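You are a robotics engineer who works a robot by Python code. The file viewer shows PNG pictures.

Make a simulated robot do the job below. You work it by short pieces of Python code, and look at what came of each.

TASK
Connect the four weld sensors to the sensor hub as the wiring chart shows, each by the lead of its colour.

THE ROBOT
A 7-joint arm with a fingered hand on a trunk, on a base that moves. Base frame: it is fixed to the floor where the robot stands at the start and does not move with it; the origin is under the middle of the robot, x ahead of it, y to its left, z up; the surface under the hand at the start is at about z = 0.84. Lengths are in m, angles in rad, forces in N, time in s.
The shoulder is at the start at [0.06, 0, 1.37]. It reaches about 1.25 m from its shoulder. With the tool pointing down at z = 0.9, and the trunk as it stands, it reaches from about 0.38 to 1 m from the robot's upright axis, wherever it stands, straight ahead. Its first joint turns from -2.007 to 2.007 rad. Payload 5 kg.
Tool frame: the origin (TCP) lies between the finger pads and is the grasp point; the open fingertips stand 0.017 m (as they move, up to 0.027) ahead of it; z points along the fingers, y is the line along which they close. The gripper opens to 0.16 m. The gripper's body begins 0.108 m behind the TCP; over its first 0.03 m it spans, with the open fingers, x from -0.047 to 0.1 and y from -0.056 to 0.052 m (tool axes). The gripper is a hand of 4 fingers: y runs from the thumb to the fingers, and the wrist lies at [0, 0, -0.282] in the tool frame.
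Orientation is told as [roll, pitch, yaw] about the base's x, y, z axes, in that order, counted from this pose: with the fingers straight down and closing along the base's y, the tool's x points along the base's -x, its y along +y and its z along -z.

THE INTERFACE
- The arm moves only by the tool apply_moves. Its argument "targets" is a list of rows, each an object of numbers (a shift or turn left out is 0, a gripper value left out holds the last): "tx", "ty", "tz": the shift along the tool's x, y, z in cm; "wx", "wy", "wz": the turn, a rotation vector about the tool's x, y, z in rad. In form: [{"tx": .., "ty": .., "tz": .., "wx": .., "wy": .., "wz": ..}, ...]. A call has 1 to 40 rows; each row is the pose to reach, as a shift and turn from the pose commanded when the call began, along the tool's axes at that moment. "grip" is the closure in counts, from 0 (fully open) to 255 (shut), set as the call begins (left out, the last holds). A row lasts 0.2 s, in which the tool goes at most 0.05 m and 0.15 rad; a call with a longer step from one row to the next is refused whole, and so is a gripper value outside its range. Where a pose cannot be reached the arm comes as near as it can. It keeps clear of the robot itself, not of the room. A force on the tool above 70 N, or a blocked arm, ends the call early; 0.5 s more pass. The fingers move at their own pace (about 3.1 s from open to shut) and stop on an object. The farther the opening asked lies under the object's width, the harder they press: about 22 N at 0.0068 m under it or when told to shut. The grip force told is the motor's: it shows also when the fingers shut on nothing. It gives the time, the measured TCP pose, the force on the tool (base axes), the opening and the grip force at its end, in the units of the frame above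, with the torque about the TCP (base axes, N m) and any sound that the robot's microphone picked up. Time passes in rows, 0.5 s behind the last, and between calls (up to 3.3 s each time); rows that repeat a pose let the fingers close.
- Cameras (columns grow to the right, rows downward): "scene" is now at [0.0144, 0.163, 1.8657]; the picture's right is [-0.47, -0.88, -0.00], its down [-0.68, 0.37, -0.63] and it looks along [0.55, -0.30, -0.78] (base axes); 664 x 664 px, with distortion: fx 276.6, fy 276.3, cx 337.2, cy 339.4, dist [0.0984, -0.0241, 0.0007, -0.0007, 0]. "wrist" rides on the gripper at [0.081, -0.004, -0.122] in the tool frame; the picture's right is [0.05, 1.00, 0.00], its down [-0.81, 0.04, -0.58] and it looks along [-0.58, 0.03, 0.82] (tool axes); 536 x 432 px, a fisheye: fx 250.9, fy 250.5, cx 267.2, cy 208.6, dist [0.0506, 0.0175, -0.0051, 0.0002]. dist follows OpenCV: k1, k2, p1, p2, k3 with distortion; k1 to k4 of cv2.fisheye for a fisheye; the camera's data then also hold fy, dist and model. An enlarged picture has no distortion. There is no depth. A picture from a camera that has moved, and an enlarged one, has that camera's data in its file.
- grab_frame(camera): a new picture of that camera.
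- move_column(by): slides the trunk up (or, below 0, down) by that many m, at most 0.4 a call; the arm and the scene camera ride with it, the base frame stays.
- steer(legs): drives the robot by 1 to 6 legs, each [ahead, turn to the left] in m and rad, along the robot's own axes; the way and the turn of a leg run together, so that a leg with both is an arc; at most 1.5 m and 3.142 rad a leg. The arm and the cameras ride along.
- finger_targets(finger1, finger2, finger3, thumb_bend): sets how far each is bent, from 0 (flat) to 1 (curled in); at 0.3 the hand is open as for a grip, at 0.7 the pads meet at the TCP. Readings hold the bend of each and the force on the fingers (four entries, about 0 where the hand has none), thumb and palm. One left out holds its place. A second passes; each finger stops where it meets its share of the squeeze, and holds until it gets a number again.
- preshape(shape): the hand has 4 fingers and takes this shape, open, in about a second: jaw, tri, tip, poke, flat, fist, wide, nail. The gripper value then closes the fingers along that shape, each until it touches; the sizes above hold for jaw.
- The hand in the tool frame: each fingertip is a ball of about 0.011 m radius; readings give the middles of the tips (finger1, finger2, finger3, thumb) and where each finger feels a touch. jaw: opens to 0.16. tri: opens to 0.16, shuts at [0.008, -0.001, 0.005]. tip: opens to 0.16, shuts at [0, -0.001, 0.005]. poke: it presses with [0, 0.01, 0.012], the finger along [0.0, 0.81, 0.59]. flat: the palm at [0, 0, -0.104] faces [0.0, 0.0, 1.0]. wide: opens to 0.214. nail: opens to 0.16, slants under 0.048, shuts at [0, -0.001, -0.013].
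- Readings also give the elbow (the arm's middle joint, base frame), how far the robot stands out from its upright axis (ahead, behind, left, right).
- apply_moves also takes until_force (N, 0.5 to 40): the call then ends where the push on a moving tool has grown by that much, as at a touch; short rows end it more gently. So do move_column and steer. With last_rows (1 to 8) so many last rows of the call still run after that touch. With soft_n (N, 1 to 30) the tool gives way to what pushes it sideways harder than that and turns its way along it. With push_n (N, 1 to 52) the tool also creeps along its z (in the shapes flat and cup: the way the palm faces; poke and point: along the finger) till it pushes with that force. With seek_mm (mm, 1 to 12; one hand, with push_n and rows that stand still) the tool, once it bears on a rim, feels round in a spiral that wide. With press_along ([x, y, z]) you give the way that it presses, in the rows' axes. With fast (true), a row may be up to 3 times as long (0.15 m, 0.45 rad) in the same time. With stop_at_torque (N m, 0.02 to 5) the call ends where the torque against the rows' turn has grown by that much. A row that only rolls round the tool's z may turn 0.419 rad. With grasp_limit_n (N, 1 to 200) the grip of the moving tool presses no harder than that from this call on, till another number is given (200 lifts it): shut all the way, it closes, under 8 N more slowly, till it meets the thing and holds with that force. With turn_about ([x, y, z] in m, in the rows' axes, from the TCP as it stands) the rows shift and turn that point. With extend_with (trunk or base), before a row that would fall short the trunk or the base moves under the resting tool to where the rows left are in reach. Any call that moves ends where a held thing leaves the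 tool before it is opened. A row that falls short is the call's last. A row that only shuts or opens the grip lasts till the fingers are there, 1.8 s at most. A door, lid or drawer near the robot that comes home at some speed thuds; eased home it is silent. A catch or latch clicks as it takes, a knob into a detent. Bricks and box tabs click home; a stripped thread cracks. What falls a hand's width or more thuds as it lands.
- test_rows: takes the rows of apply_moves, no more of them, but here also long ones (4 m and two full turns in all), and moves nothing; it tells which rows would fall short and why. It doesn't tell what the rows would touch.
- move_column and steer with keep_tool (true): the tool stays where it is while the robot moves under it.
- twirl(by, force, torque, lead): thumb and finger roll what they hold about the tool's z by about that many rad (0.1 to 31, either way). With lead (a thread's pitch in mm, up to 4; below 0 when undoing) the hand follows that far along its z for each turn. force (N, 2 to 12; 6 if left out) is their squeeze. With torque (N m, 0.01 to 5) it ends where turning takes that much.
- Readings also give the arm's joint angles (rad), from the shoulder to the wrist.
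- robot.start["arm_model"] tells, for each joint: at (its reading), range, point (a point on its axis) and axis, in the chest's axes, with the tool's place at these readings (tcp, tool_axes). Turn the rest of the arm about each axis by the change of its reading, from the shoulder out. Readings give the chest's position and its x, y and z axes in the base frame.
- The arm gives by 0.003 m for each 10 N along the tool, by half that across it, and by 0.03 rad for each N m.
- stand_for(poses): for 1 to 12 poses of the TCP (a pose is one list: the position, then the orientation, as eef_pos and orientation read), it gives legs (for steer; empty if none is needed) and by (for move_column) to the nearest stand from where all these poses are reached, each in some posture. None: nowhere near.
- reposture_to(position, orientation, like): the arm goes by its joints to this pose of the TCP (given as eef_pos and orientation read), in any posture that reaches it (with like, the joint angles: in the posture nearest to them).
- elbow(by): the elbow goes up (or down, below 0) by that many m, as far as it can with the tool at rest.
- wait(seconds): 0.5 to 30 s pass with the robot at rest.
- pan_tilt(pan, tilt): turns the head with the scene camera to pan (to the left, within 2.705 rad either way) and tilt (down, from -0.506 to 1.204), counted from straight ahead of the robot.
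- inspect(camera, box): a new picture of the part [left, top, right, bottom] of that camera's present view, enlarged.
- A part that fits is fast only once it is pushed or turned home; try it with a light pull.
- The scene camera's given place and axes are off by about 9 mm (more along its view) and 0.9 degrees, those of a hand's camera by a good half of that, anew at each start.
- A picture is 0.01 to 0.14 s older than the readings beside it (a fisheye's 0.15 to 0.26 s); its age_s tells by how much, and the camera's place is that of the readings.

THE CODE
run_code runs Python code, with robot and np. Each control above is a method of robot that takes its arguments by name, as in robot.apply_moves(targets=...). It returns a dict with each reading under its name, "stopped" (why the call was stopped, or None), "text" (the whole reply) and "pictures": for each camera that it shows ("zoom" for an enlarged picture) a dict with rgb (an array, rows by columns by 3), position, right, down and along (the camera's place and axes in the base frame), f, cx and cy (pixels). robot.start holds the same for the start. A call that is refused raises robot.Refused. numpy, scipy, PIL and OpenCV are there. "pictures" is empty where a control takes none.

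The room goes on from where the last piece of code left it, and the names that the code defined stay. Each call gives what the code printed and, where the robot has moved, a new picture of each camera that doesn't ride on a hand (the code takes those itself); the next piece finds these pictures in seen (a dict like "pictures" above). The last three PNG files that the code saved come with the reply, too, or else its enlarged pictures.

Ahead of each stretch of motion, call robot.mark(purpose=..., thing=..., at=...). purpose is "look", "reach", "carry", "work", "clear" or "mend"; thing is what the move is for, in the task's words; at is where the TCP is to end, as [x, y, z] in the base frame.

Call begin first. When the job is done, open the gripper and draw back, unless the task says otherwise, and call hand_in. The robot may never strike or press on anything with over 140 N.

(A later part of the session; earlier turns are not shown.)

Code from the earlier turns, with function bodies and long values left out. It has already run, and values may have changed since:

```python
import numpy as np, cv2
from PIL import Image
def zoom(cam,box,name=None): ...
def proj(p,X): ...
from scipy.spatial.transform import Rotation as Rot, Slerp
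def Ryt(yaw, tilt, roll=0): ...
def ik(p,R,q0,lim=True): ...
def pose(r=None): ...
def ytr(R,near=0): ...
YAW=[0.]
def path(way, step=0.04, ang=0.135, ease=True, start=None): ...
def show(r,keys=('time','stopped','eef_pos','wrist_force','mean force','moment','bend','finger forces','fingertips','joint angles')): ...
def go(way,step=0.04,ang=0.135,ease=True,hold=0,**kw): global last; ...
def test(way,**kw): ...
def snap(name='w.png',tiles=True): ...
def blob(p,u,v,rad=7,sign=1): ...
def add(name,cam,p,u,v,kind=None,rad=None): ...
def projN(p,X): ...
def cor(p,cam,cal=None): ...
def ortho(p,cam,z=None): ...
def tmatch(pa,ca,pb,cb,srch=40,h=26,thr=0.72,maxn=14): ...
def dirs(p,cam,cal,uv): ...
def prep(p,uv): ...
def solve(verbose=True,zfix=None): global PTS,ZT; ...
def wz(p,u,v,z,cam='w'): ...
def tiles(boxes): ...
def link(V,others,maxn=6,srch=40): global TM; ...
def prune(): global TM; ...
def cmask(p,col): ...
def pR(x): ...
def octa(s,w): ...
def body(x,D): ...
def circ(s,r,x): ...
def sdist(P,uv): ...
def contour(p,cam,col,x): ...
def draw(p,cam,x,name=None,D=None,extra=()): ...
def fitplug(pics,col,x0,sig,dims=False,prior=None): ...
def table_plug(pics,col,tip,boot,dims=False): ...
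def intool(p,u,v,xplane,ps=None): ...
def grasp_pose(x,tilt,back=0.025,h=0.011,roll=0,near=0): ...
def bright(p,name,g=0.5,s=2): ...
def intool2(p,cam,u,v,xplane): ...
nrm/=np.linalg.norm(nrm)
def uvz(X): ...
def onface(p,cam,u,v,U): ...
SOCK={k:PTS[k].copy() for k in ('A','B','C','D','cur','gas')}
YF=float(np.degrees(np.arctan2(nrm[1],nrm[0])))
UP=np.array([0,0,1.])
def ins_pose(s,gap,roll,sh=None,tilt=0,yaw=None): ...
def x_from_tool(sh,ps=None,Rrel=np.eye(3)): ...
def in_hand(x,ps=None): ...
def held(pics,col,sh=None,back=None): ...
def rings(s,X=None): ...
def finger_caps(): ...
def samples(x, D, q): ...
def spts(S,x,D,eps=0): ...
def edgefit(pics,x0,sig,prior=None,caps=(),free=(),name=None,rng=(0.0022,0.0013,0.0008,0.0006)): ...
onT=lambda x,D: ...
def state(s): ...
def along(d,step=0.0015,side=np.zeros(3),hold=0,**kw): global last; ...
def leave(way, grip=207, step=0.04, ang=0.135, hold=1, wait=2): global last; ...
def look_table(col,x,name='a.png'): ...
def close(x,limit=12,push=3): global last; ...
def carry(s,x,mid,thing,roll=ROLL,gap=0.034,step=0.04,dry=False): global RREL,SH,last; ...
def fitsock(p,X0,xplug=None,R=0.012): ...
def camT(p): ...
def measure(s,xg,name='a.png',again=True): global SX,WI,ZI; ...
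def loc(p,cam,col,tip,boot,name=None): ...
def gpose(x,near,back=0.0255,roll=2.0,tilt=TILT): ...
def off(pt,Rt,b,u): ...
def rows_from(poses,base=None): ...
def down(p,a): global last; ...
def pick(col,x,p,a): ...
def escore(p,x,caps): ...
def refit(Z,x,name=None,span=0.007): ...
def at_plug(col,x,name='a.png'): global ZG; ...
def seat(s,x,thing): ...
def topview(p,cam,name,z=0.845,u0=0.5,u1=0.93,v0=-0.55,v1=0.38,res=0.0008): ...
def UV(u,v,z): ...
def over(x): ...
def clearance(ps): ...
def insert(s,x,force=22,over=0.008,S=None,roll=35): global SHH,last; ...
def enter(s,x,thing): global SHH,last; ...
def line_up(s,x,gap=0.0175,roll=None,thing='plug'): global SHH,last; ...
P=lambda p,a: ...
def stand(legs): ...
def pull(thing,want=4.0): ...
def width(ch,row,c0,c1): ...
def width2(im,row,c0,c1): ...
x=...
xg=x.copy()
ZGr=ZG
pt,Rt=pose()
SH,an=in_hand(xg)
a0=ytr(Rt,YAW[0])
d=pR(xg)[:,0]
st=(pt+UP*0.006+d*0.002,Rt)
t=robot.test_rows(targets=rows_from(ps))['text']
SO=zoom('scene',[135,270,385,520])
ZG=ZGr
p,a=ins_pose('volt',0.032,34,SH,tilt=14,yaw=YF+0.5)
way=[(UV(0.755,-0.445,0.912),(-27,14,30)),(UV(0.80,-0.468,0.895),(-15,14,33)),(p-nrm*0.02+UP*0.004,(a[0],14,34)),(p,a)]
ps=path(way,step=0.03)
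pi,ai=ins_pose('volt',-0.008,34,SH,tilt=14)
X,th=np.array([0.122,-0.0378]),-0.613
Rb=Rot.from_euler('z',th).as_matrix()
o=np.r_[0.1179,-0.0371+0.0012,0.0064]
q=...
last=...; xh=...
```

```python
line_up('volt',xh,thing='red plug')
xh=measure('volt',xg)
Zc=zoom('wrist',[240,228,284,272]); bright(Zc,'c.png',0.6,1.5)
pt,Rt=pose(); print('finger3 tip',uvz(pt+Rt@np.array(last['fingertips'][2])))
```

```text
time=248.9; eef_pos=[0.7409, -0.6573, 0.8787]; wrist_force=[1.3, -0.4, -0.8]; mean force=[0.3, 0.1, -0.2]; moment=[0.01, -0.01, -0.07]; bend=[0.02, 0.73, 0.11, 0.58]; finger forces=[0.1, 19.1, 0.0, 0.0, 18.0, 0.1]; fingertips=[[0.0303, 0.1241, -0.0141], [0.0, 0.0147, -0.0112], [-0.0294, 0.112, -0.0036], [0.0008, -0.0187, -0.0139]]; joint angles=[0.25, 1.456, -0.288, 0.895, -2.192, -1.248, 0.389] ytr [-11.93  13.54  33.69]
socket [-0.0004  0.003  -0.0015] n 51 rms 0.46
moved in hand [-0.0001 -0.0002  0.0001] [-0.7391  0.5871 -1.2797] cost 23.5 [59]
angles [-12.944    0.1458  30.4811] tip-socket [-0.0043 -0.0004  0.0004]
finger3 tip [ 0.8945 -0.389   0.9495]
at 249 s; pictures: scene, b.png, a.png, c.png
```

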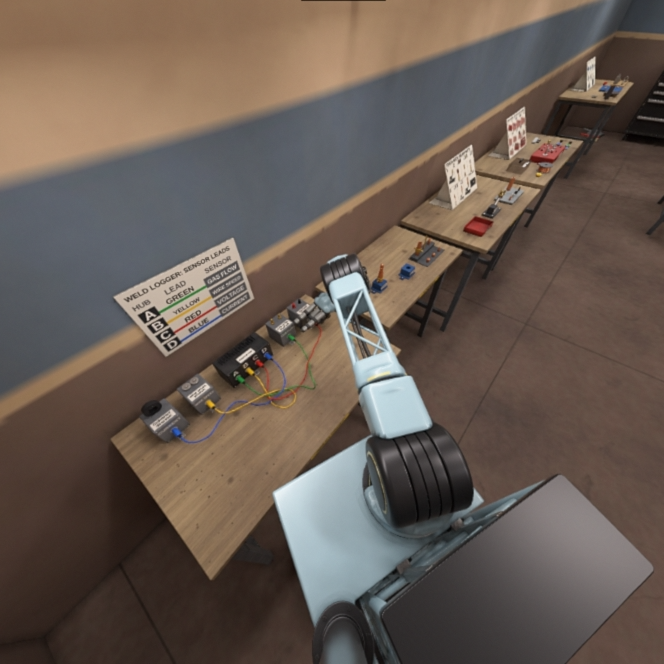

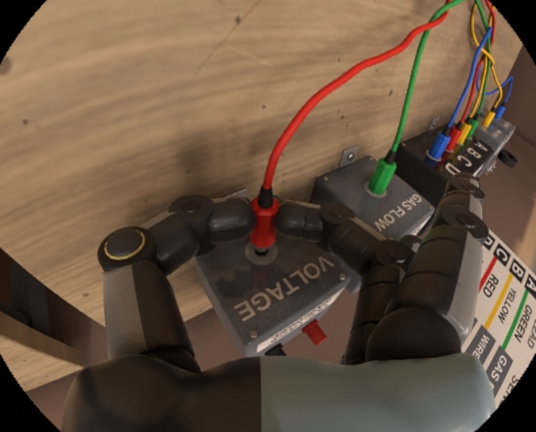

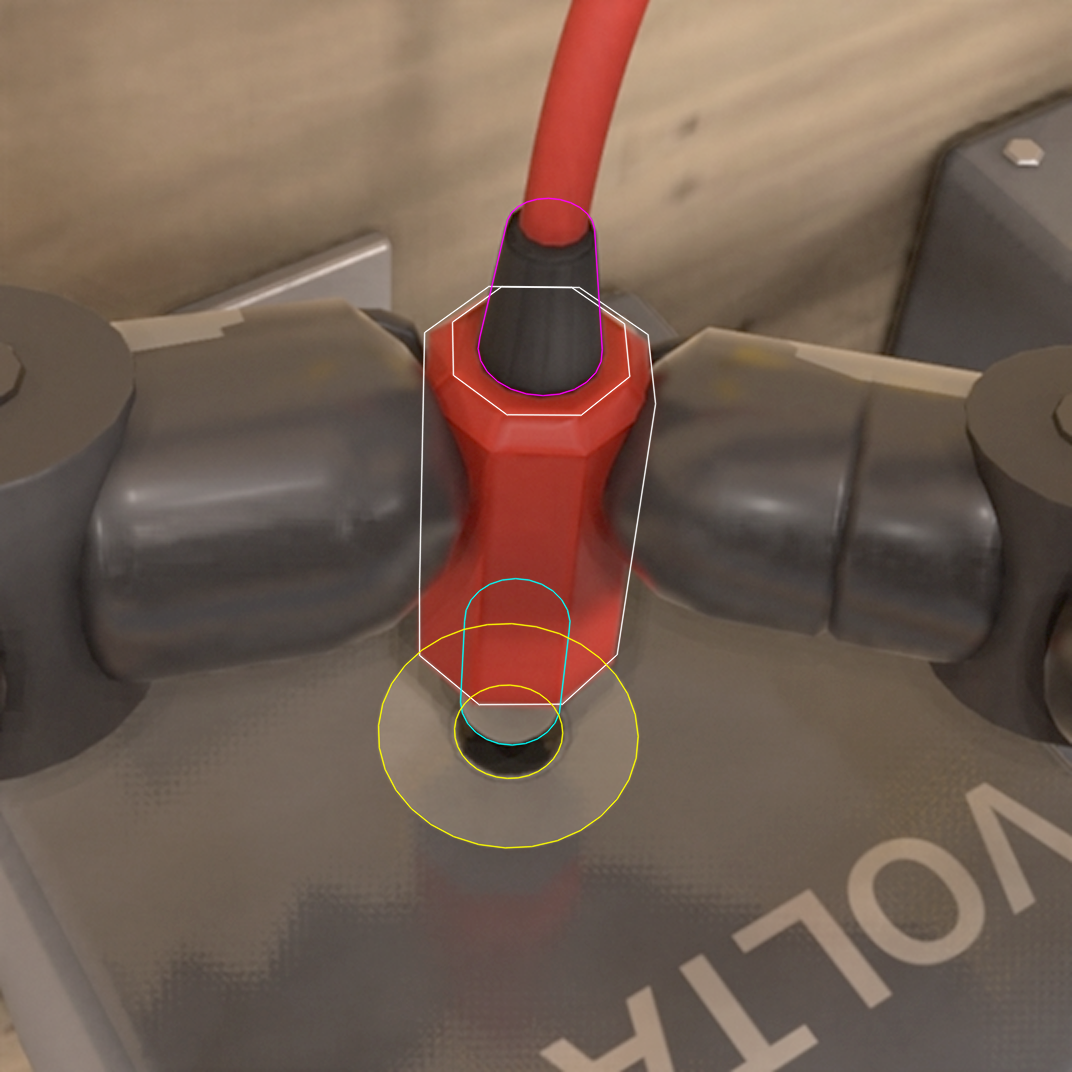

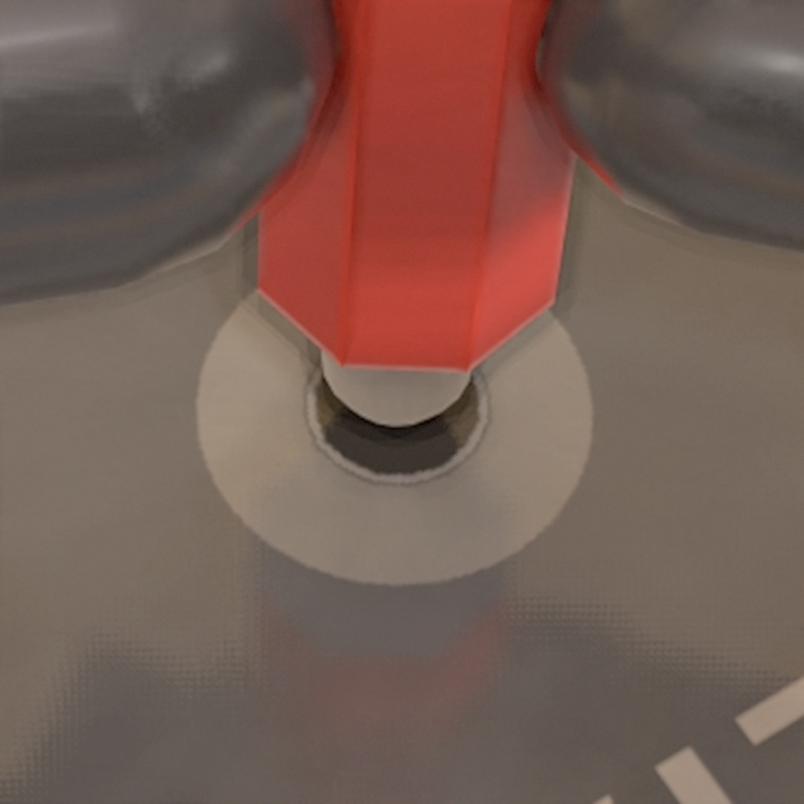

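```python
last=robot.finger_targets(finger3=0.0); show(last)
pt,Rt=pose(); print('finger3 tip',uvz(pt+Rt@np.array(last['fingertips'][2])))
xh=measure('volt',xg)
```

```text
time=249.8; eef_pos=[0.7408, -0.6573, 0.8788]; wrist_force=[0.7, 0.2, -0.1]; mean force=[-0.09, 0.72, -0.09]; moment=[-0.03, -0.05, -0.01]; bend=[0.0, 0.73, 0.11, 0.58]; finger forces=[0.0, 19.2, 0.0, 0.0, 18.1, 0.0]; fingertips=[[0.0289, 0.1265, -0.0171], [0.0, 0.0147, -0.0112], [-0.0294, 0.112, -0.0036], [0.0008, -0.0187, -0.0139]]; joint angles=[0.25, 1.456, -0.288, 0.895, -2.192, -1.248, 0.389] ytr [-11.86  13.67  33.67]
finger3 tip [ 0.8943 -0.389   0.9496]
socket [-0.0007  0.0025 -0.0011] n 51 rms 0.37
moved in hand [-0.0001 -0.0002  0.0002] [-0.7327  0.5388 -0.8686] cost 23.3 [58]
angles [-12.9382   0.107   30.89  ] tip-socket [-0.0041  0.0001  0.0001]
at 250 s; pictures: scene, b.png, a.png
```

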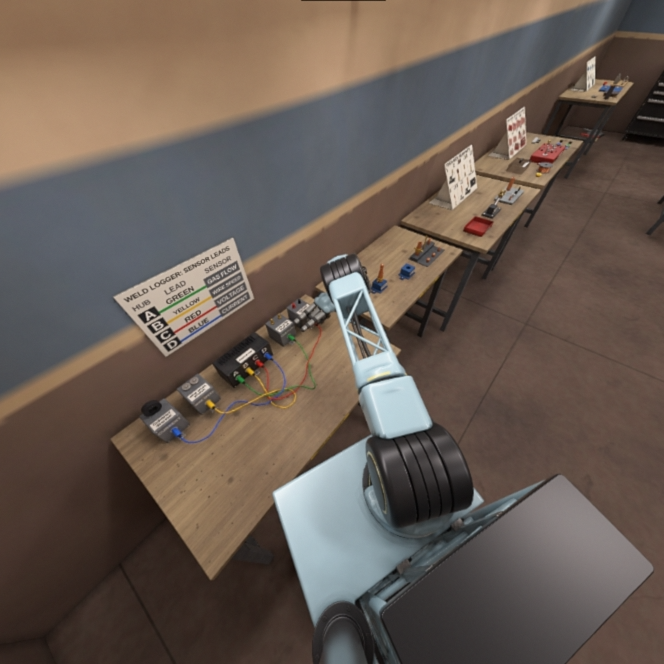

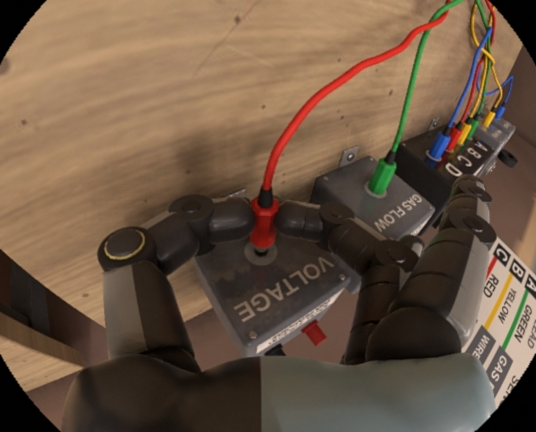

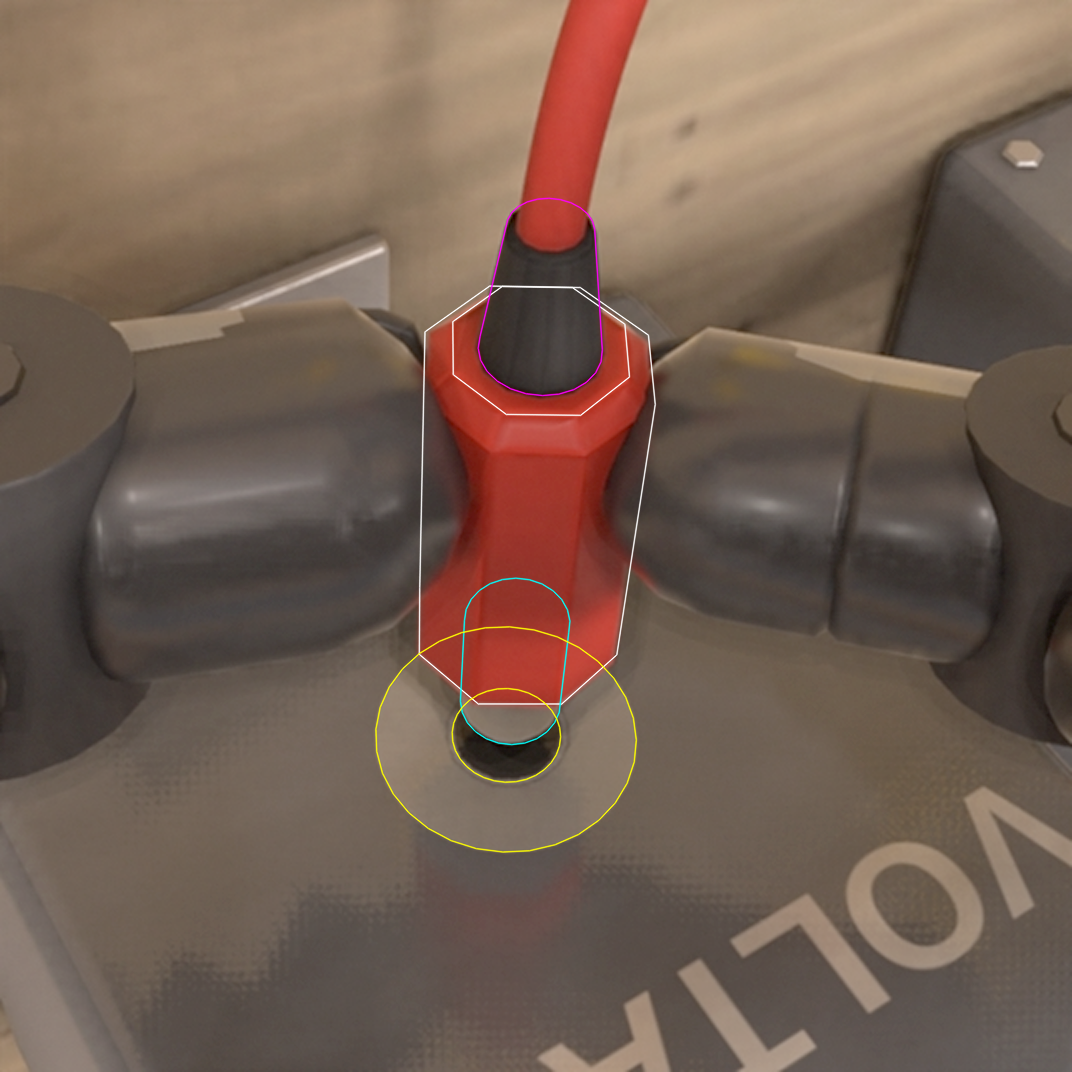

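```python
pt,Rt=pose(); c=xh[:3]; ps=[]
for f in (0.45,0.9,1,1,1):
    Rr=Rot.from_rotvec(nrm*np.radians(5)*f).as_matrix(); ps.append((c+Rr@(pt-c),Rr@Rt))
t=robot.test_rows(targets=rows_from(ps+[(ps[-1][0]+nrm*0.027,ps[-1][1])]))['text']; print(t)
assert t.startswith('every row')
robot.mark(purpose='work',thing='push the red plug into the voltage sensor',at=[float(v) for v in ps[-1][0]+nrm*0.018])
last=robot.apply_moves(targets=rows_from(ps),until_force=4); show(last)
pt,Rt=pose(); print('finger3 tip',uvz(pt+Rt@np.array(last['fingertips'][2])))
xh=measure('volt',xg)
```

```text
every row is in reach
fingertips at the last pose, as now bent (base frame): [[0.754, -0.565, 0.966], [0.766, -0.658, 0.898], [0.812, -0.589, 0.959], [0.76, -0.684, 0.878]]
time=251.0; eef_pos=[0.741, -0.6574, 0.8792]; wrist_force=[-0.3, 0.3, -1.4]; mean force=[-0.02, 0.85, -0.12]; moment=[-0.01, -0.01, -0.02]; bend=[0.0, 0.73, 0.11, 0.58]; finger forces=[0.1, 19.2, 0.0, 0.1, 18.1, 0.0]; fingertips=[[0.0301, 0.1274, -0.0168], [0.0, 0.0147, -0.0112], [-0.0294, 0.112, -0.0036], [0.0008, -0.0187, -0.0139]]; joint angles=[0.288, 1.518, -0.272, 0.778, -2.189, -1.358, 0.433] ytr [-11.24  13.93  38.7 ]
finger3 tip [ 0.8937 -0.3954  0.9575]
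socket [-0.0002  0.0005 -0.0003] n 51 rms 0.36
moved in hand [-0.0001 -0.0002  0.0002] [-0.866   0.5817  1.3955] cost 22.4 [58]
angles [-12.5941   0.3754  38.3621] tip-socket [-0.0042 -0.0003  0.0002]
at 251 s; pictures: scene, b.png, a.png
```

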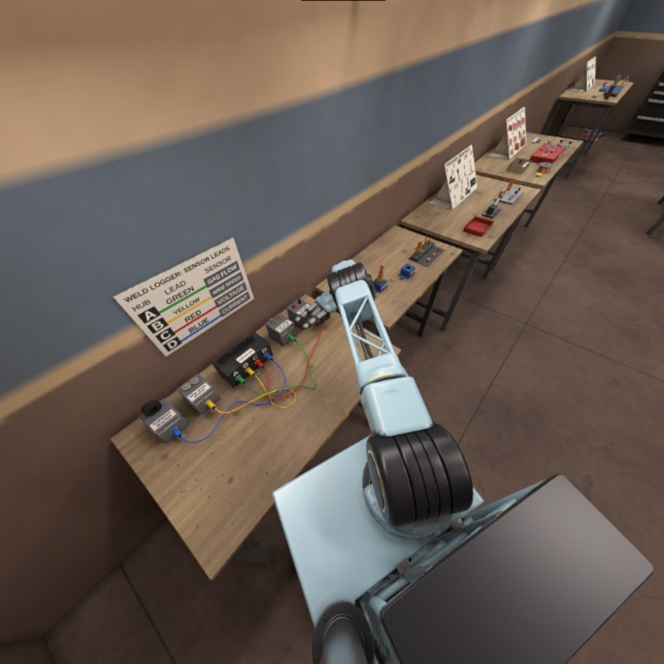

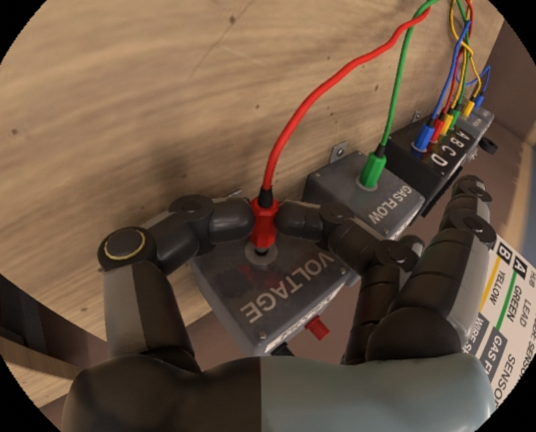

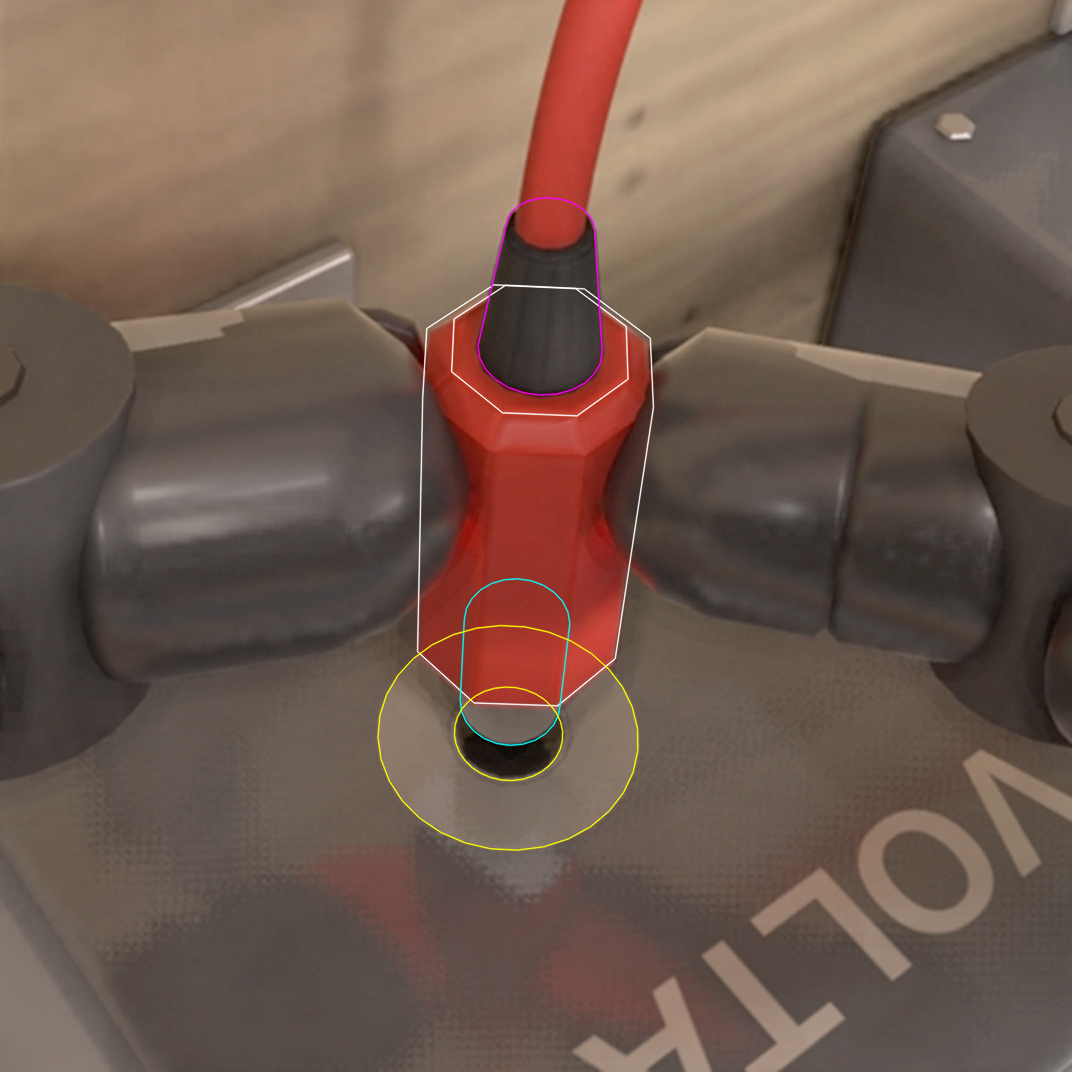

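```python
enter('volt',xh,'red plug in the voltage sensor')
```

```text
time=252.9; stopped=stopped in row 7: the force on the tool changed by as much as was asked; the commanded pose now lies on the row's line, as far along as the tool got; eef_pos=[0.7511, -0.6573, 0.8781]; wrist_force=[1.0, 0.0, 0.8]; moment=[0.02, -0.05, -0.05]; bend=[0.0, 0.73, 0.11, 0.58]; finger forces=[0.0, 19.7, 0.0, 0.0, 17.8, 0.0]; fingertips=[[0.0301, 0.1274, -0.0168], [0.0, 0.0147, -0.0112], [-0.0294, 0.112, -0.0036], [0.0008, -0.0187, -0.0139]]; joint angles=[0.284, 1.538, -0.274, 0.737, -2.187, -1.368, 0.454] ytr [-11.15  13.99  38.63]
pin in by 0.0057 F [1.  0.2 0.8]
time=254.5; eef_pos=[0.7577, -0.6607, 0.8803]; wrist_force=[-4.9, -0.1, 1.1]; moment=[-0.02, 0.02, -0.04]; bend=[0.0, 0.73, 0.11, 0.58]; finger forces=[0.0, 22.2, 0.1, 0.0, 21.0, 0.0]; fingertips=[[0.0301, 0.1274, -0.0168], [0.0, 0.0147, -0.0112], [-0.0294, 0.112, -0.0036], [0.0008, -0.0187, -0.0139]]; joint angles=[0.283, 1.555, -0.279, 0.689, -2.183, -1.384, 0.482] ytr [-11.36  13.85  38.65]
['heard: snap'] [None, [-0.0001, 0.0072, -0.0102], None, [-0.0007, -0.0104, -0.0094]] moved 0.0072 of 0.0083 F [-4.8 -1.2  1.1]
time=255.3; eef_pos=[0.7573, -0.6605, 0.8805]; wrist_force=[2.5, -3.1, -0.5]; moment=[-0.03, 0.02, -0.03]; bend=[0.0, 0.73, 0.11, 0.58]; finger forces=[0.0, 20.9, 0.0, 0.0, 21.1, 0.0]; fingertips=[[0.0301, 0.1274, -0.0168], [0.0, 0.0147, -0.0112], [-0.0294, 0.112, -0.0036], [0.0008, -0.0187, -0.0139]]; joint angles=[0.283, 1.553, -0.281, 0.693, -2.182, -1.384, 0.48] ytr [-11.36  13.85  38.65]
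pull F(u,v,z) [ 3.1 -2.5 -0.5]
at 255 s; pictures: scene, a.png, b.png
```

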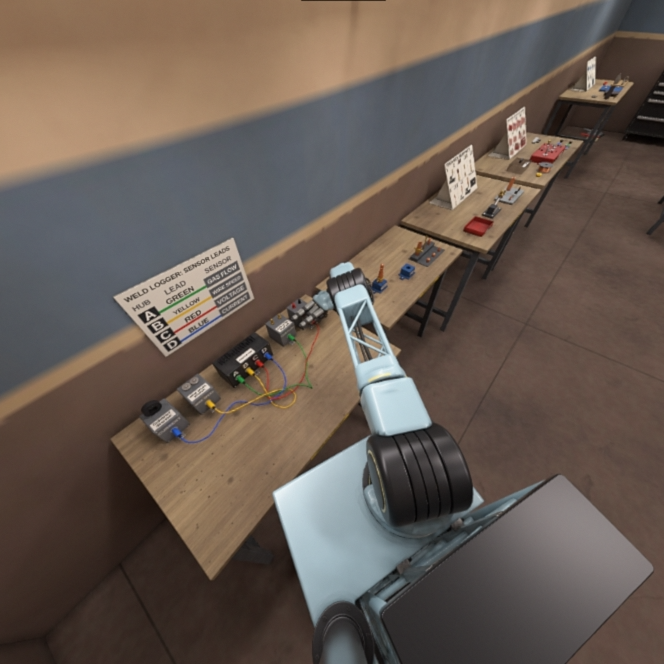

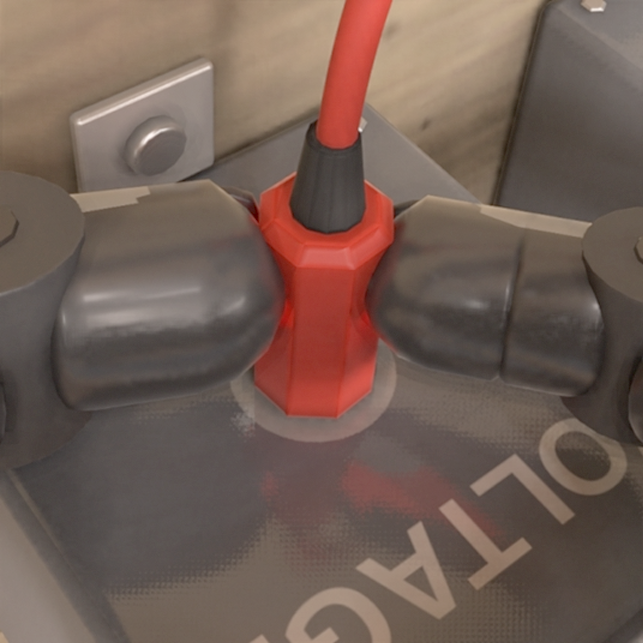

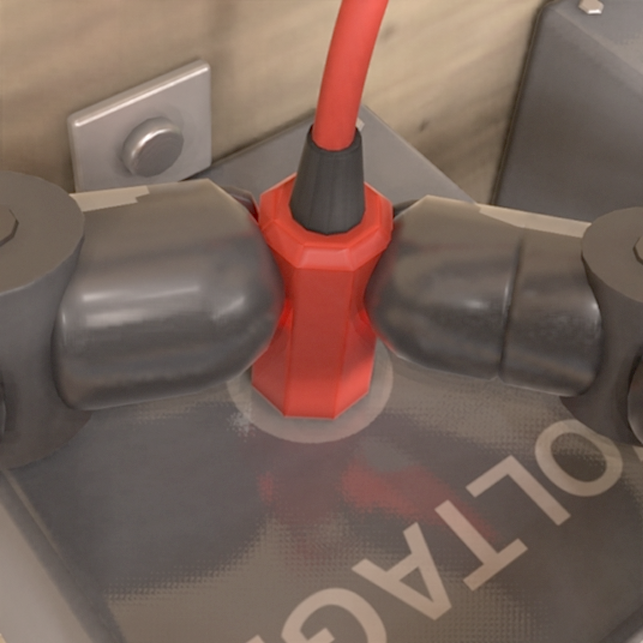

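```python
pt,Rt=pose()
way1=[(off(pt,Rt,0.008,0.02),(-11.4,14,38.5)),(off(pt,Rt,0.05,0.06),(-12,14,34)),(UV(0.79,-0.52,0.97),(-13,13,28))]
way2=[(UV(0.72,-0.52,1.05),(-15,9,16)),(UV(0.62,-0.51,1.14),(-18,4,6))]
test(way1+way2)
robot.mark(purpose='clear',thing='let go of the red plug and draw back',at=[float(v) for v in way2[-1][0]])
leave(way1,hold=0)
go(way2,grip=0,hold=1); print(last['grip_width'])
Za=zoom('scene',[135,365,235,465],'a.png')
Zb=zoom('scene',[215,330,295,410],'b.png')
Zc=zoom('scene',[255,285,345,375],'c.png')
```

```text
12 every row is in reach
fingertips at the last pose, as now bent (base frame): [[0.502, -0.506, 1.169], [0.495, -0.622, 1.153], [0.555, -0.538, 1.158], [0.485, -0.653, 1.152]]
8 rows
time=258.4; eef_pos=[0.6532, -0.6814, 0.971]; wrist_force=[0.1, 0.3, 0.3]; moment=[0.03, -0.01, 0.0]; bend=[0.01, 0.67, 0.03, 0.53]; finger forces=[0.0, 0.0, 0.0, 0.0, 0.1, 0.0]; fingertips=[[0.0297, 0.1256, -0.0149], [0.0001, 0.0261, -0.0113], [-0.0301, 0.1224, -0.0121], [-0.0002, -0.0286, -0.0143]]; joint angles=[0.264, 1.21, -0.358, 1.216, -2.218, -1.189, 0.255] ytr [-13.16  12.88  28.09]
time=260.7; eef_pos=[0.4948, -0.6338, 1.1372]; wrist_force=[0.0, 0.0, 0.2]; moment=[-0.01, -0.02, 0.01]; bend=[0.01, 0.3, 0.03, 0.31]; finger forces=[0.0, 0.0, 0.0, 0.0, 0.1, 0.0]; fingertips=[[0.0297, 0.1256, -0.0149], [0.0003, 0.09, 0.0067], [-0.0301, 0.1224, -0.0121], [0.0002, -0.091, 0.0053]]; joint angles=[0.021, 0.735, -0.632, 1.82, -2.419, -0.869, 0.225] ytr [-17.87   3.86   6.  ]
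0.1588
at 261 s; pictures: scene, a.png, b.png, c.png
```

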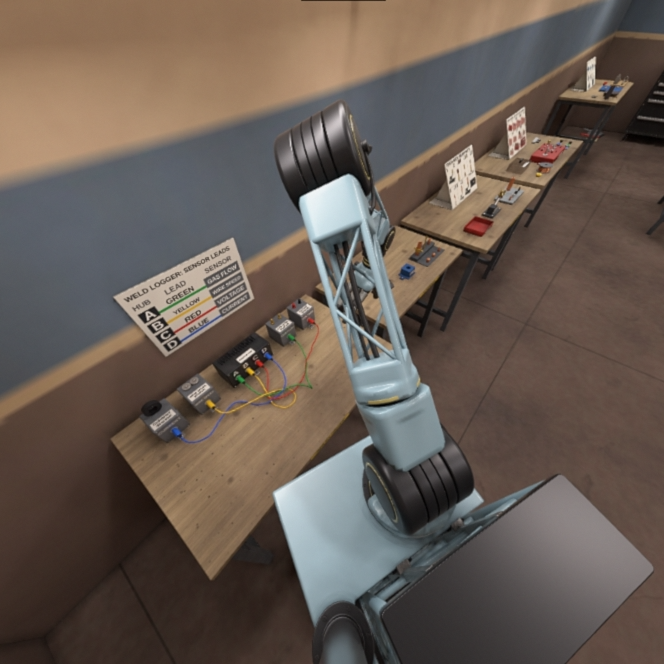

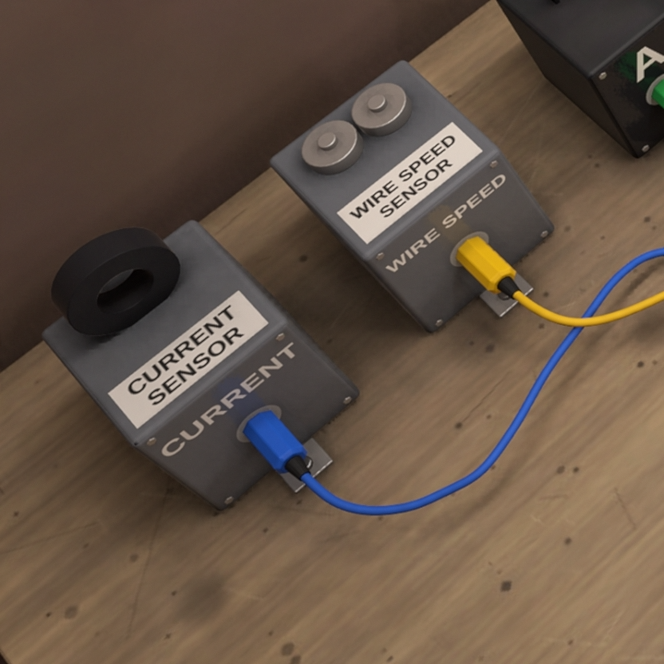

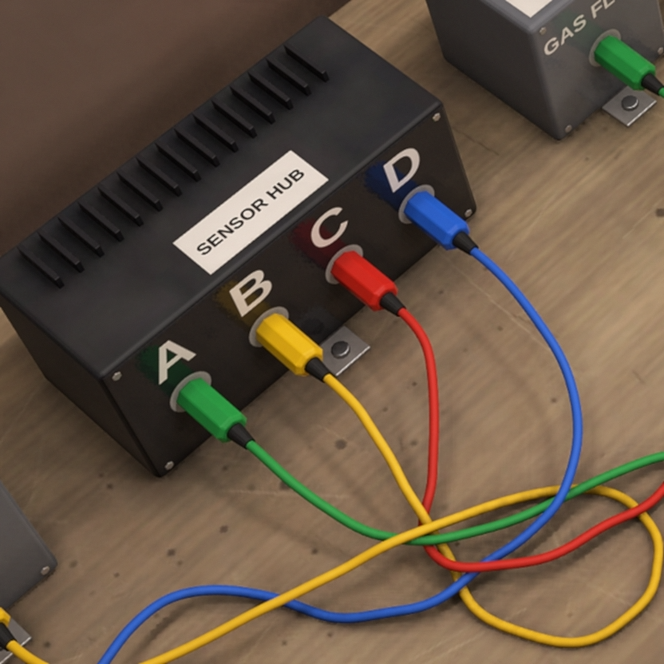

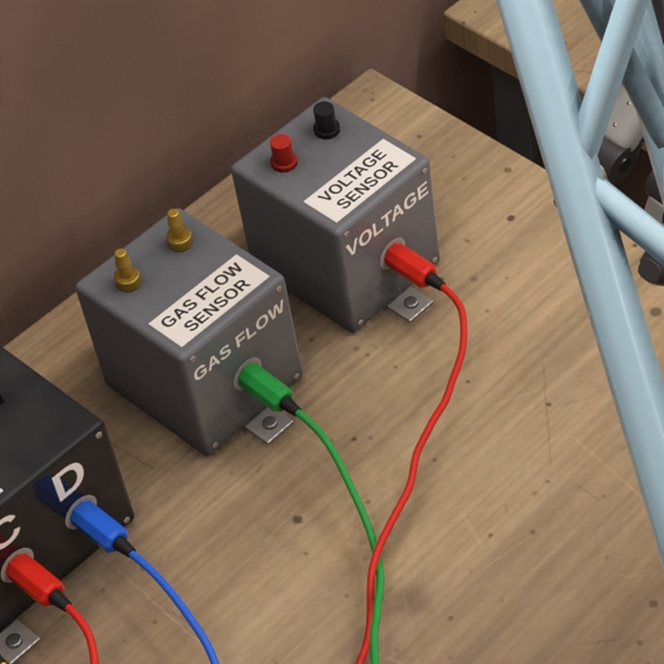

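```python
g=robot.grab_frame(camera='scene')['pictures']['scene']; T=[]
for s in ['cur','wire','A','B','C','D','gas','volt']:
    c=proj(cor(g,'s'),SOCK[s]-nrm*0.015); Z=zoom('scene',[c[0]-12,c[1]-12,c[0]+12,c[1]+12]); best=None
    for r0 in (0,15,30):
        xx,sd,cc,n=edgefit([(Z,'s')],np.r_[SOCK[s],np.radians(YF),0,np.radians(r0)],[0.005,0.005,0.0005,0.03,0.02,0.5],rng=(0.0025,0.0015,0.0008))
        if best is None or cc<best[0]: best=(cc,xx)
    print(s,'shoulder-socket (u,v,z) mm',(1000*uvz(best[1][:3]-SOCK[s])).round(1))
    T.append((255*(Z['rgb'][152:512,152:512]/255.)**0.75).astype(np.uint8))
Image.fromarray(np.vstack([np.hstack(T[:4]),np.hstack(T[4:])])).save('a.png')
Zc=zoom('scene',[108,225,263,380],'b.png')
Zd=zoom('scene',[130,270,340,480],'c.png')
```

```text
cur shoulder-socket (u,v,z) mm [-0.6  0.3 -0. ]
wire shoulder-socket (u,v,z) mm [-0.3  0.2 -0. ]
A shoulder-socket (u,v,z) mm [-0.8  0.6  0. ]
B shoulder-socket (u,v,z) mm [-0.8  0.6 -0. ]
C shoulder-socket (u,v,z) mm [-0.3  0.6 -0. ]
D shoulder-socket (u,v,z) mm [-0.4  0.7  0. ]
gas shoulder-socket (u,v,z) mm [-0.5  1.  -0. ]
volt shoulder-socket (u,v,z) mm [-0.2  0.8 -0. ]
at 261 s; pictures: a.png, b.png, c.png
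```

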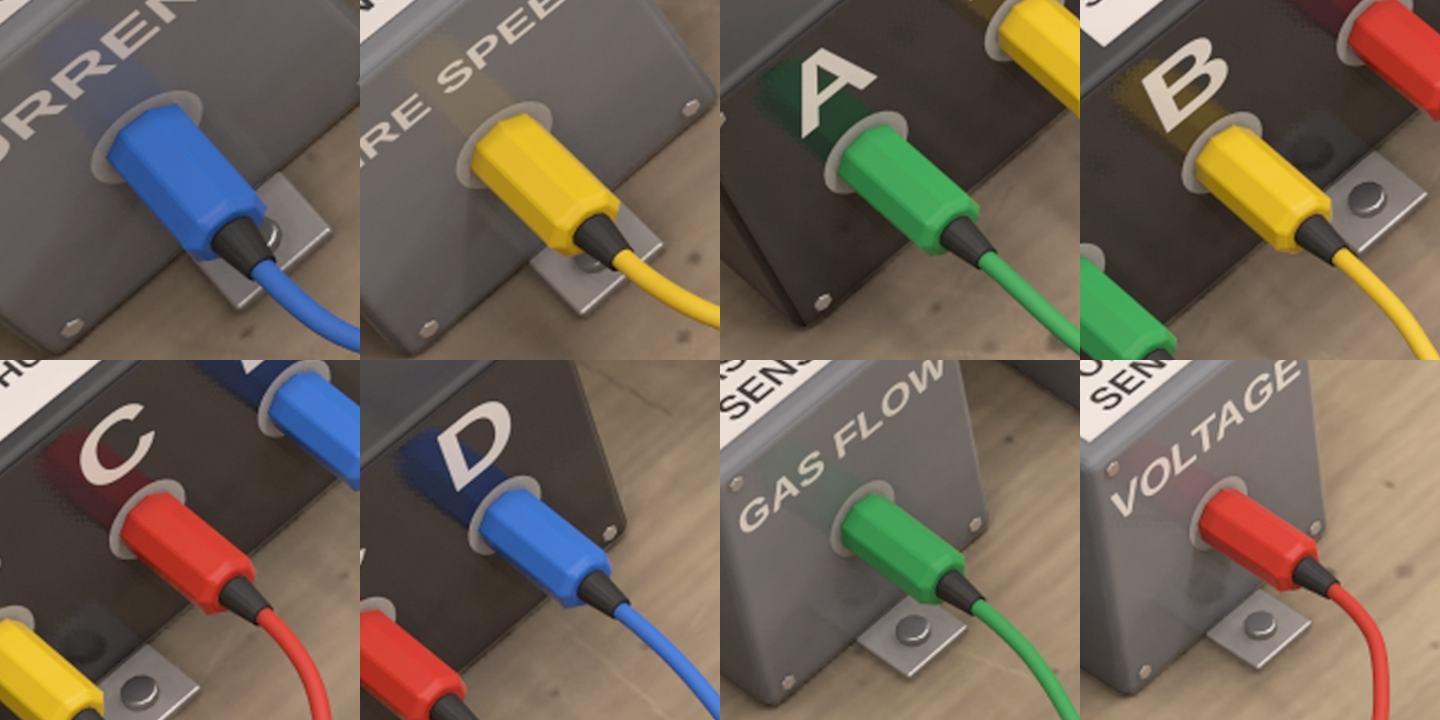

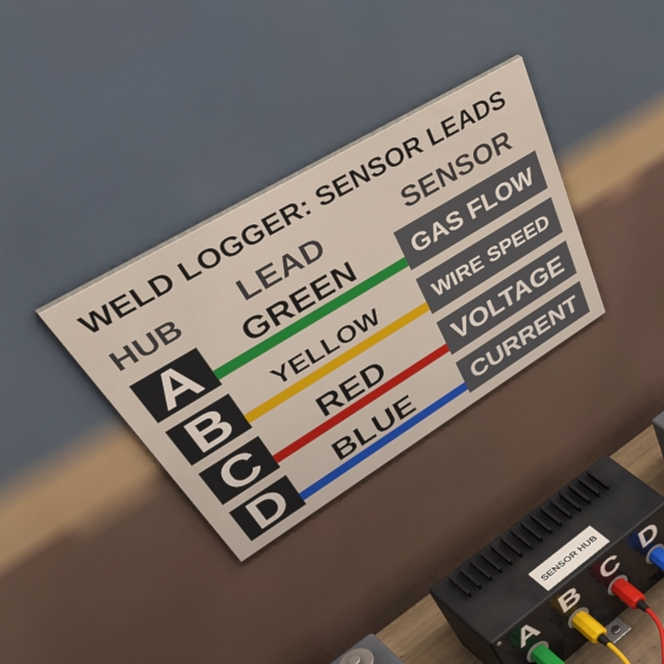

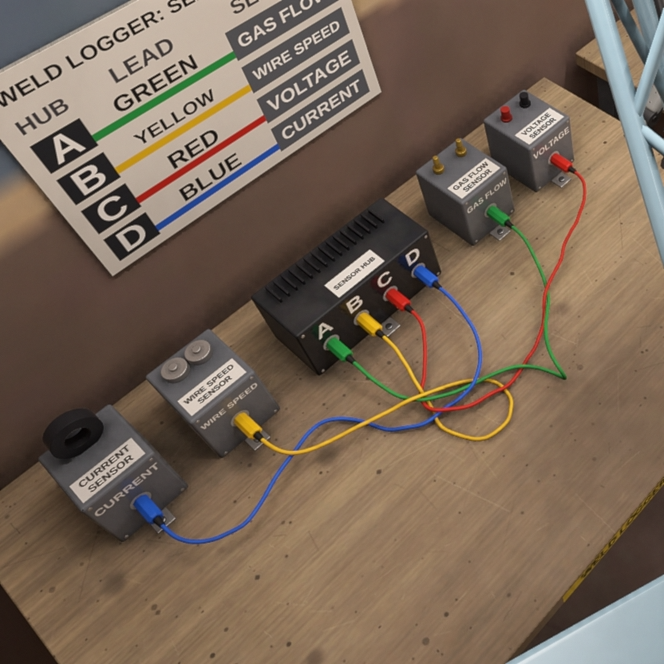

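Request:
hand_in()

```text
Handed in.
```

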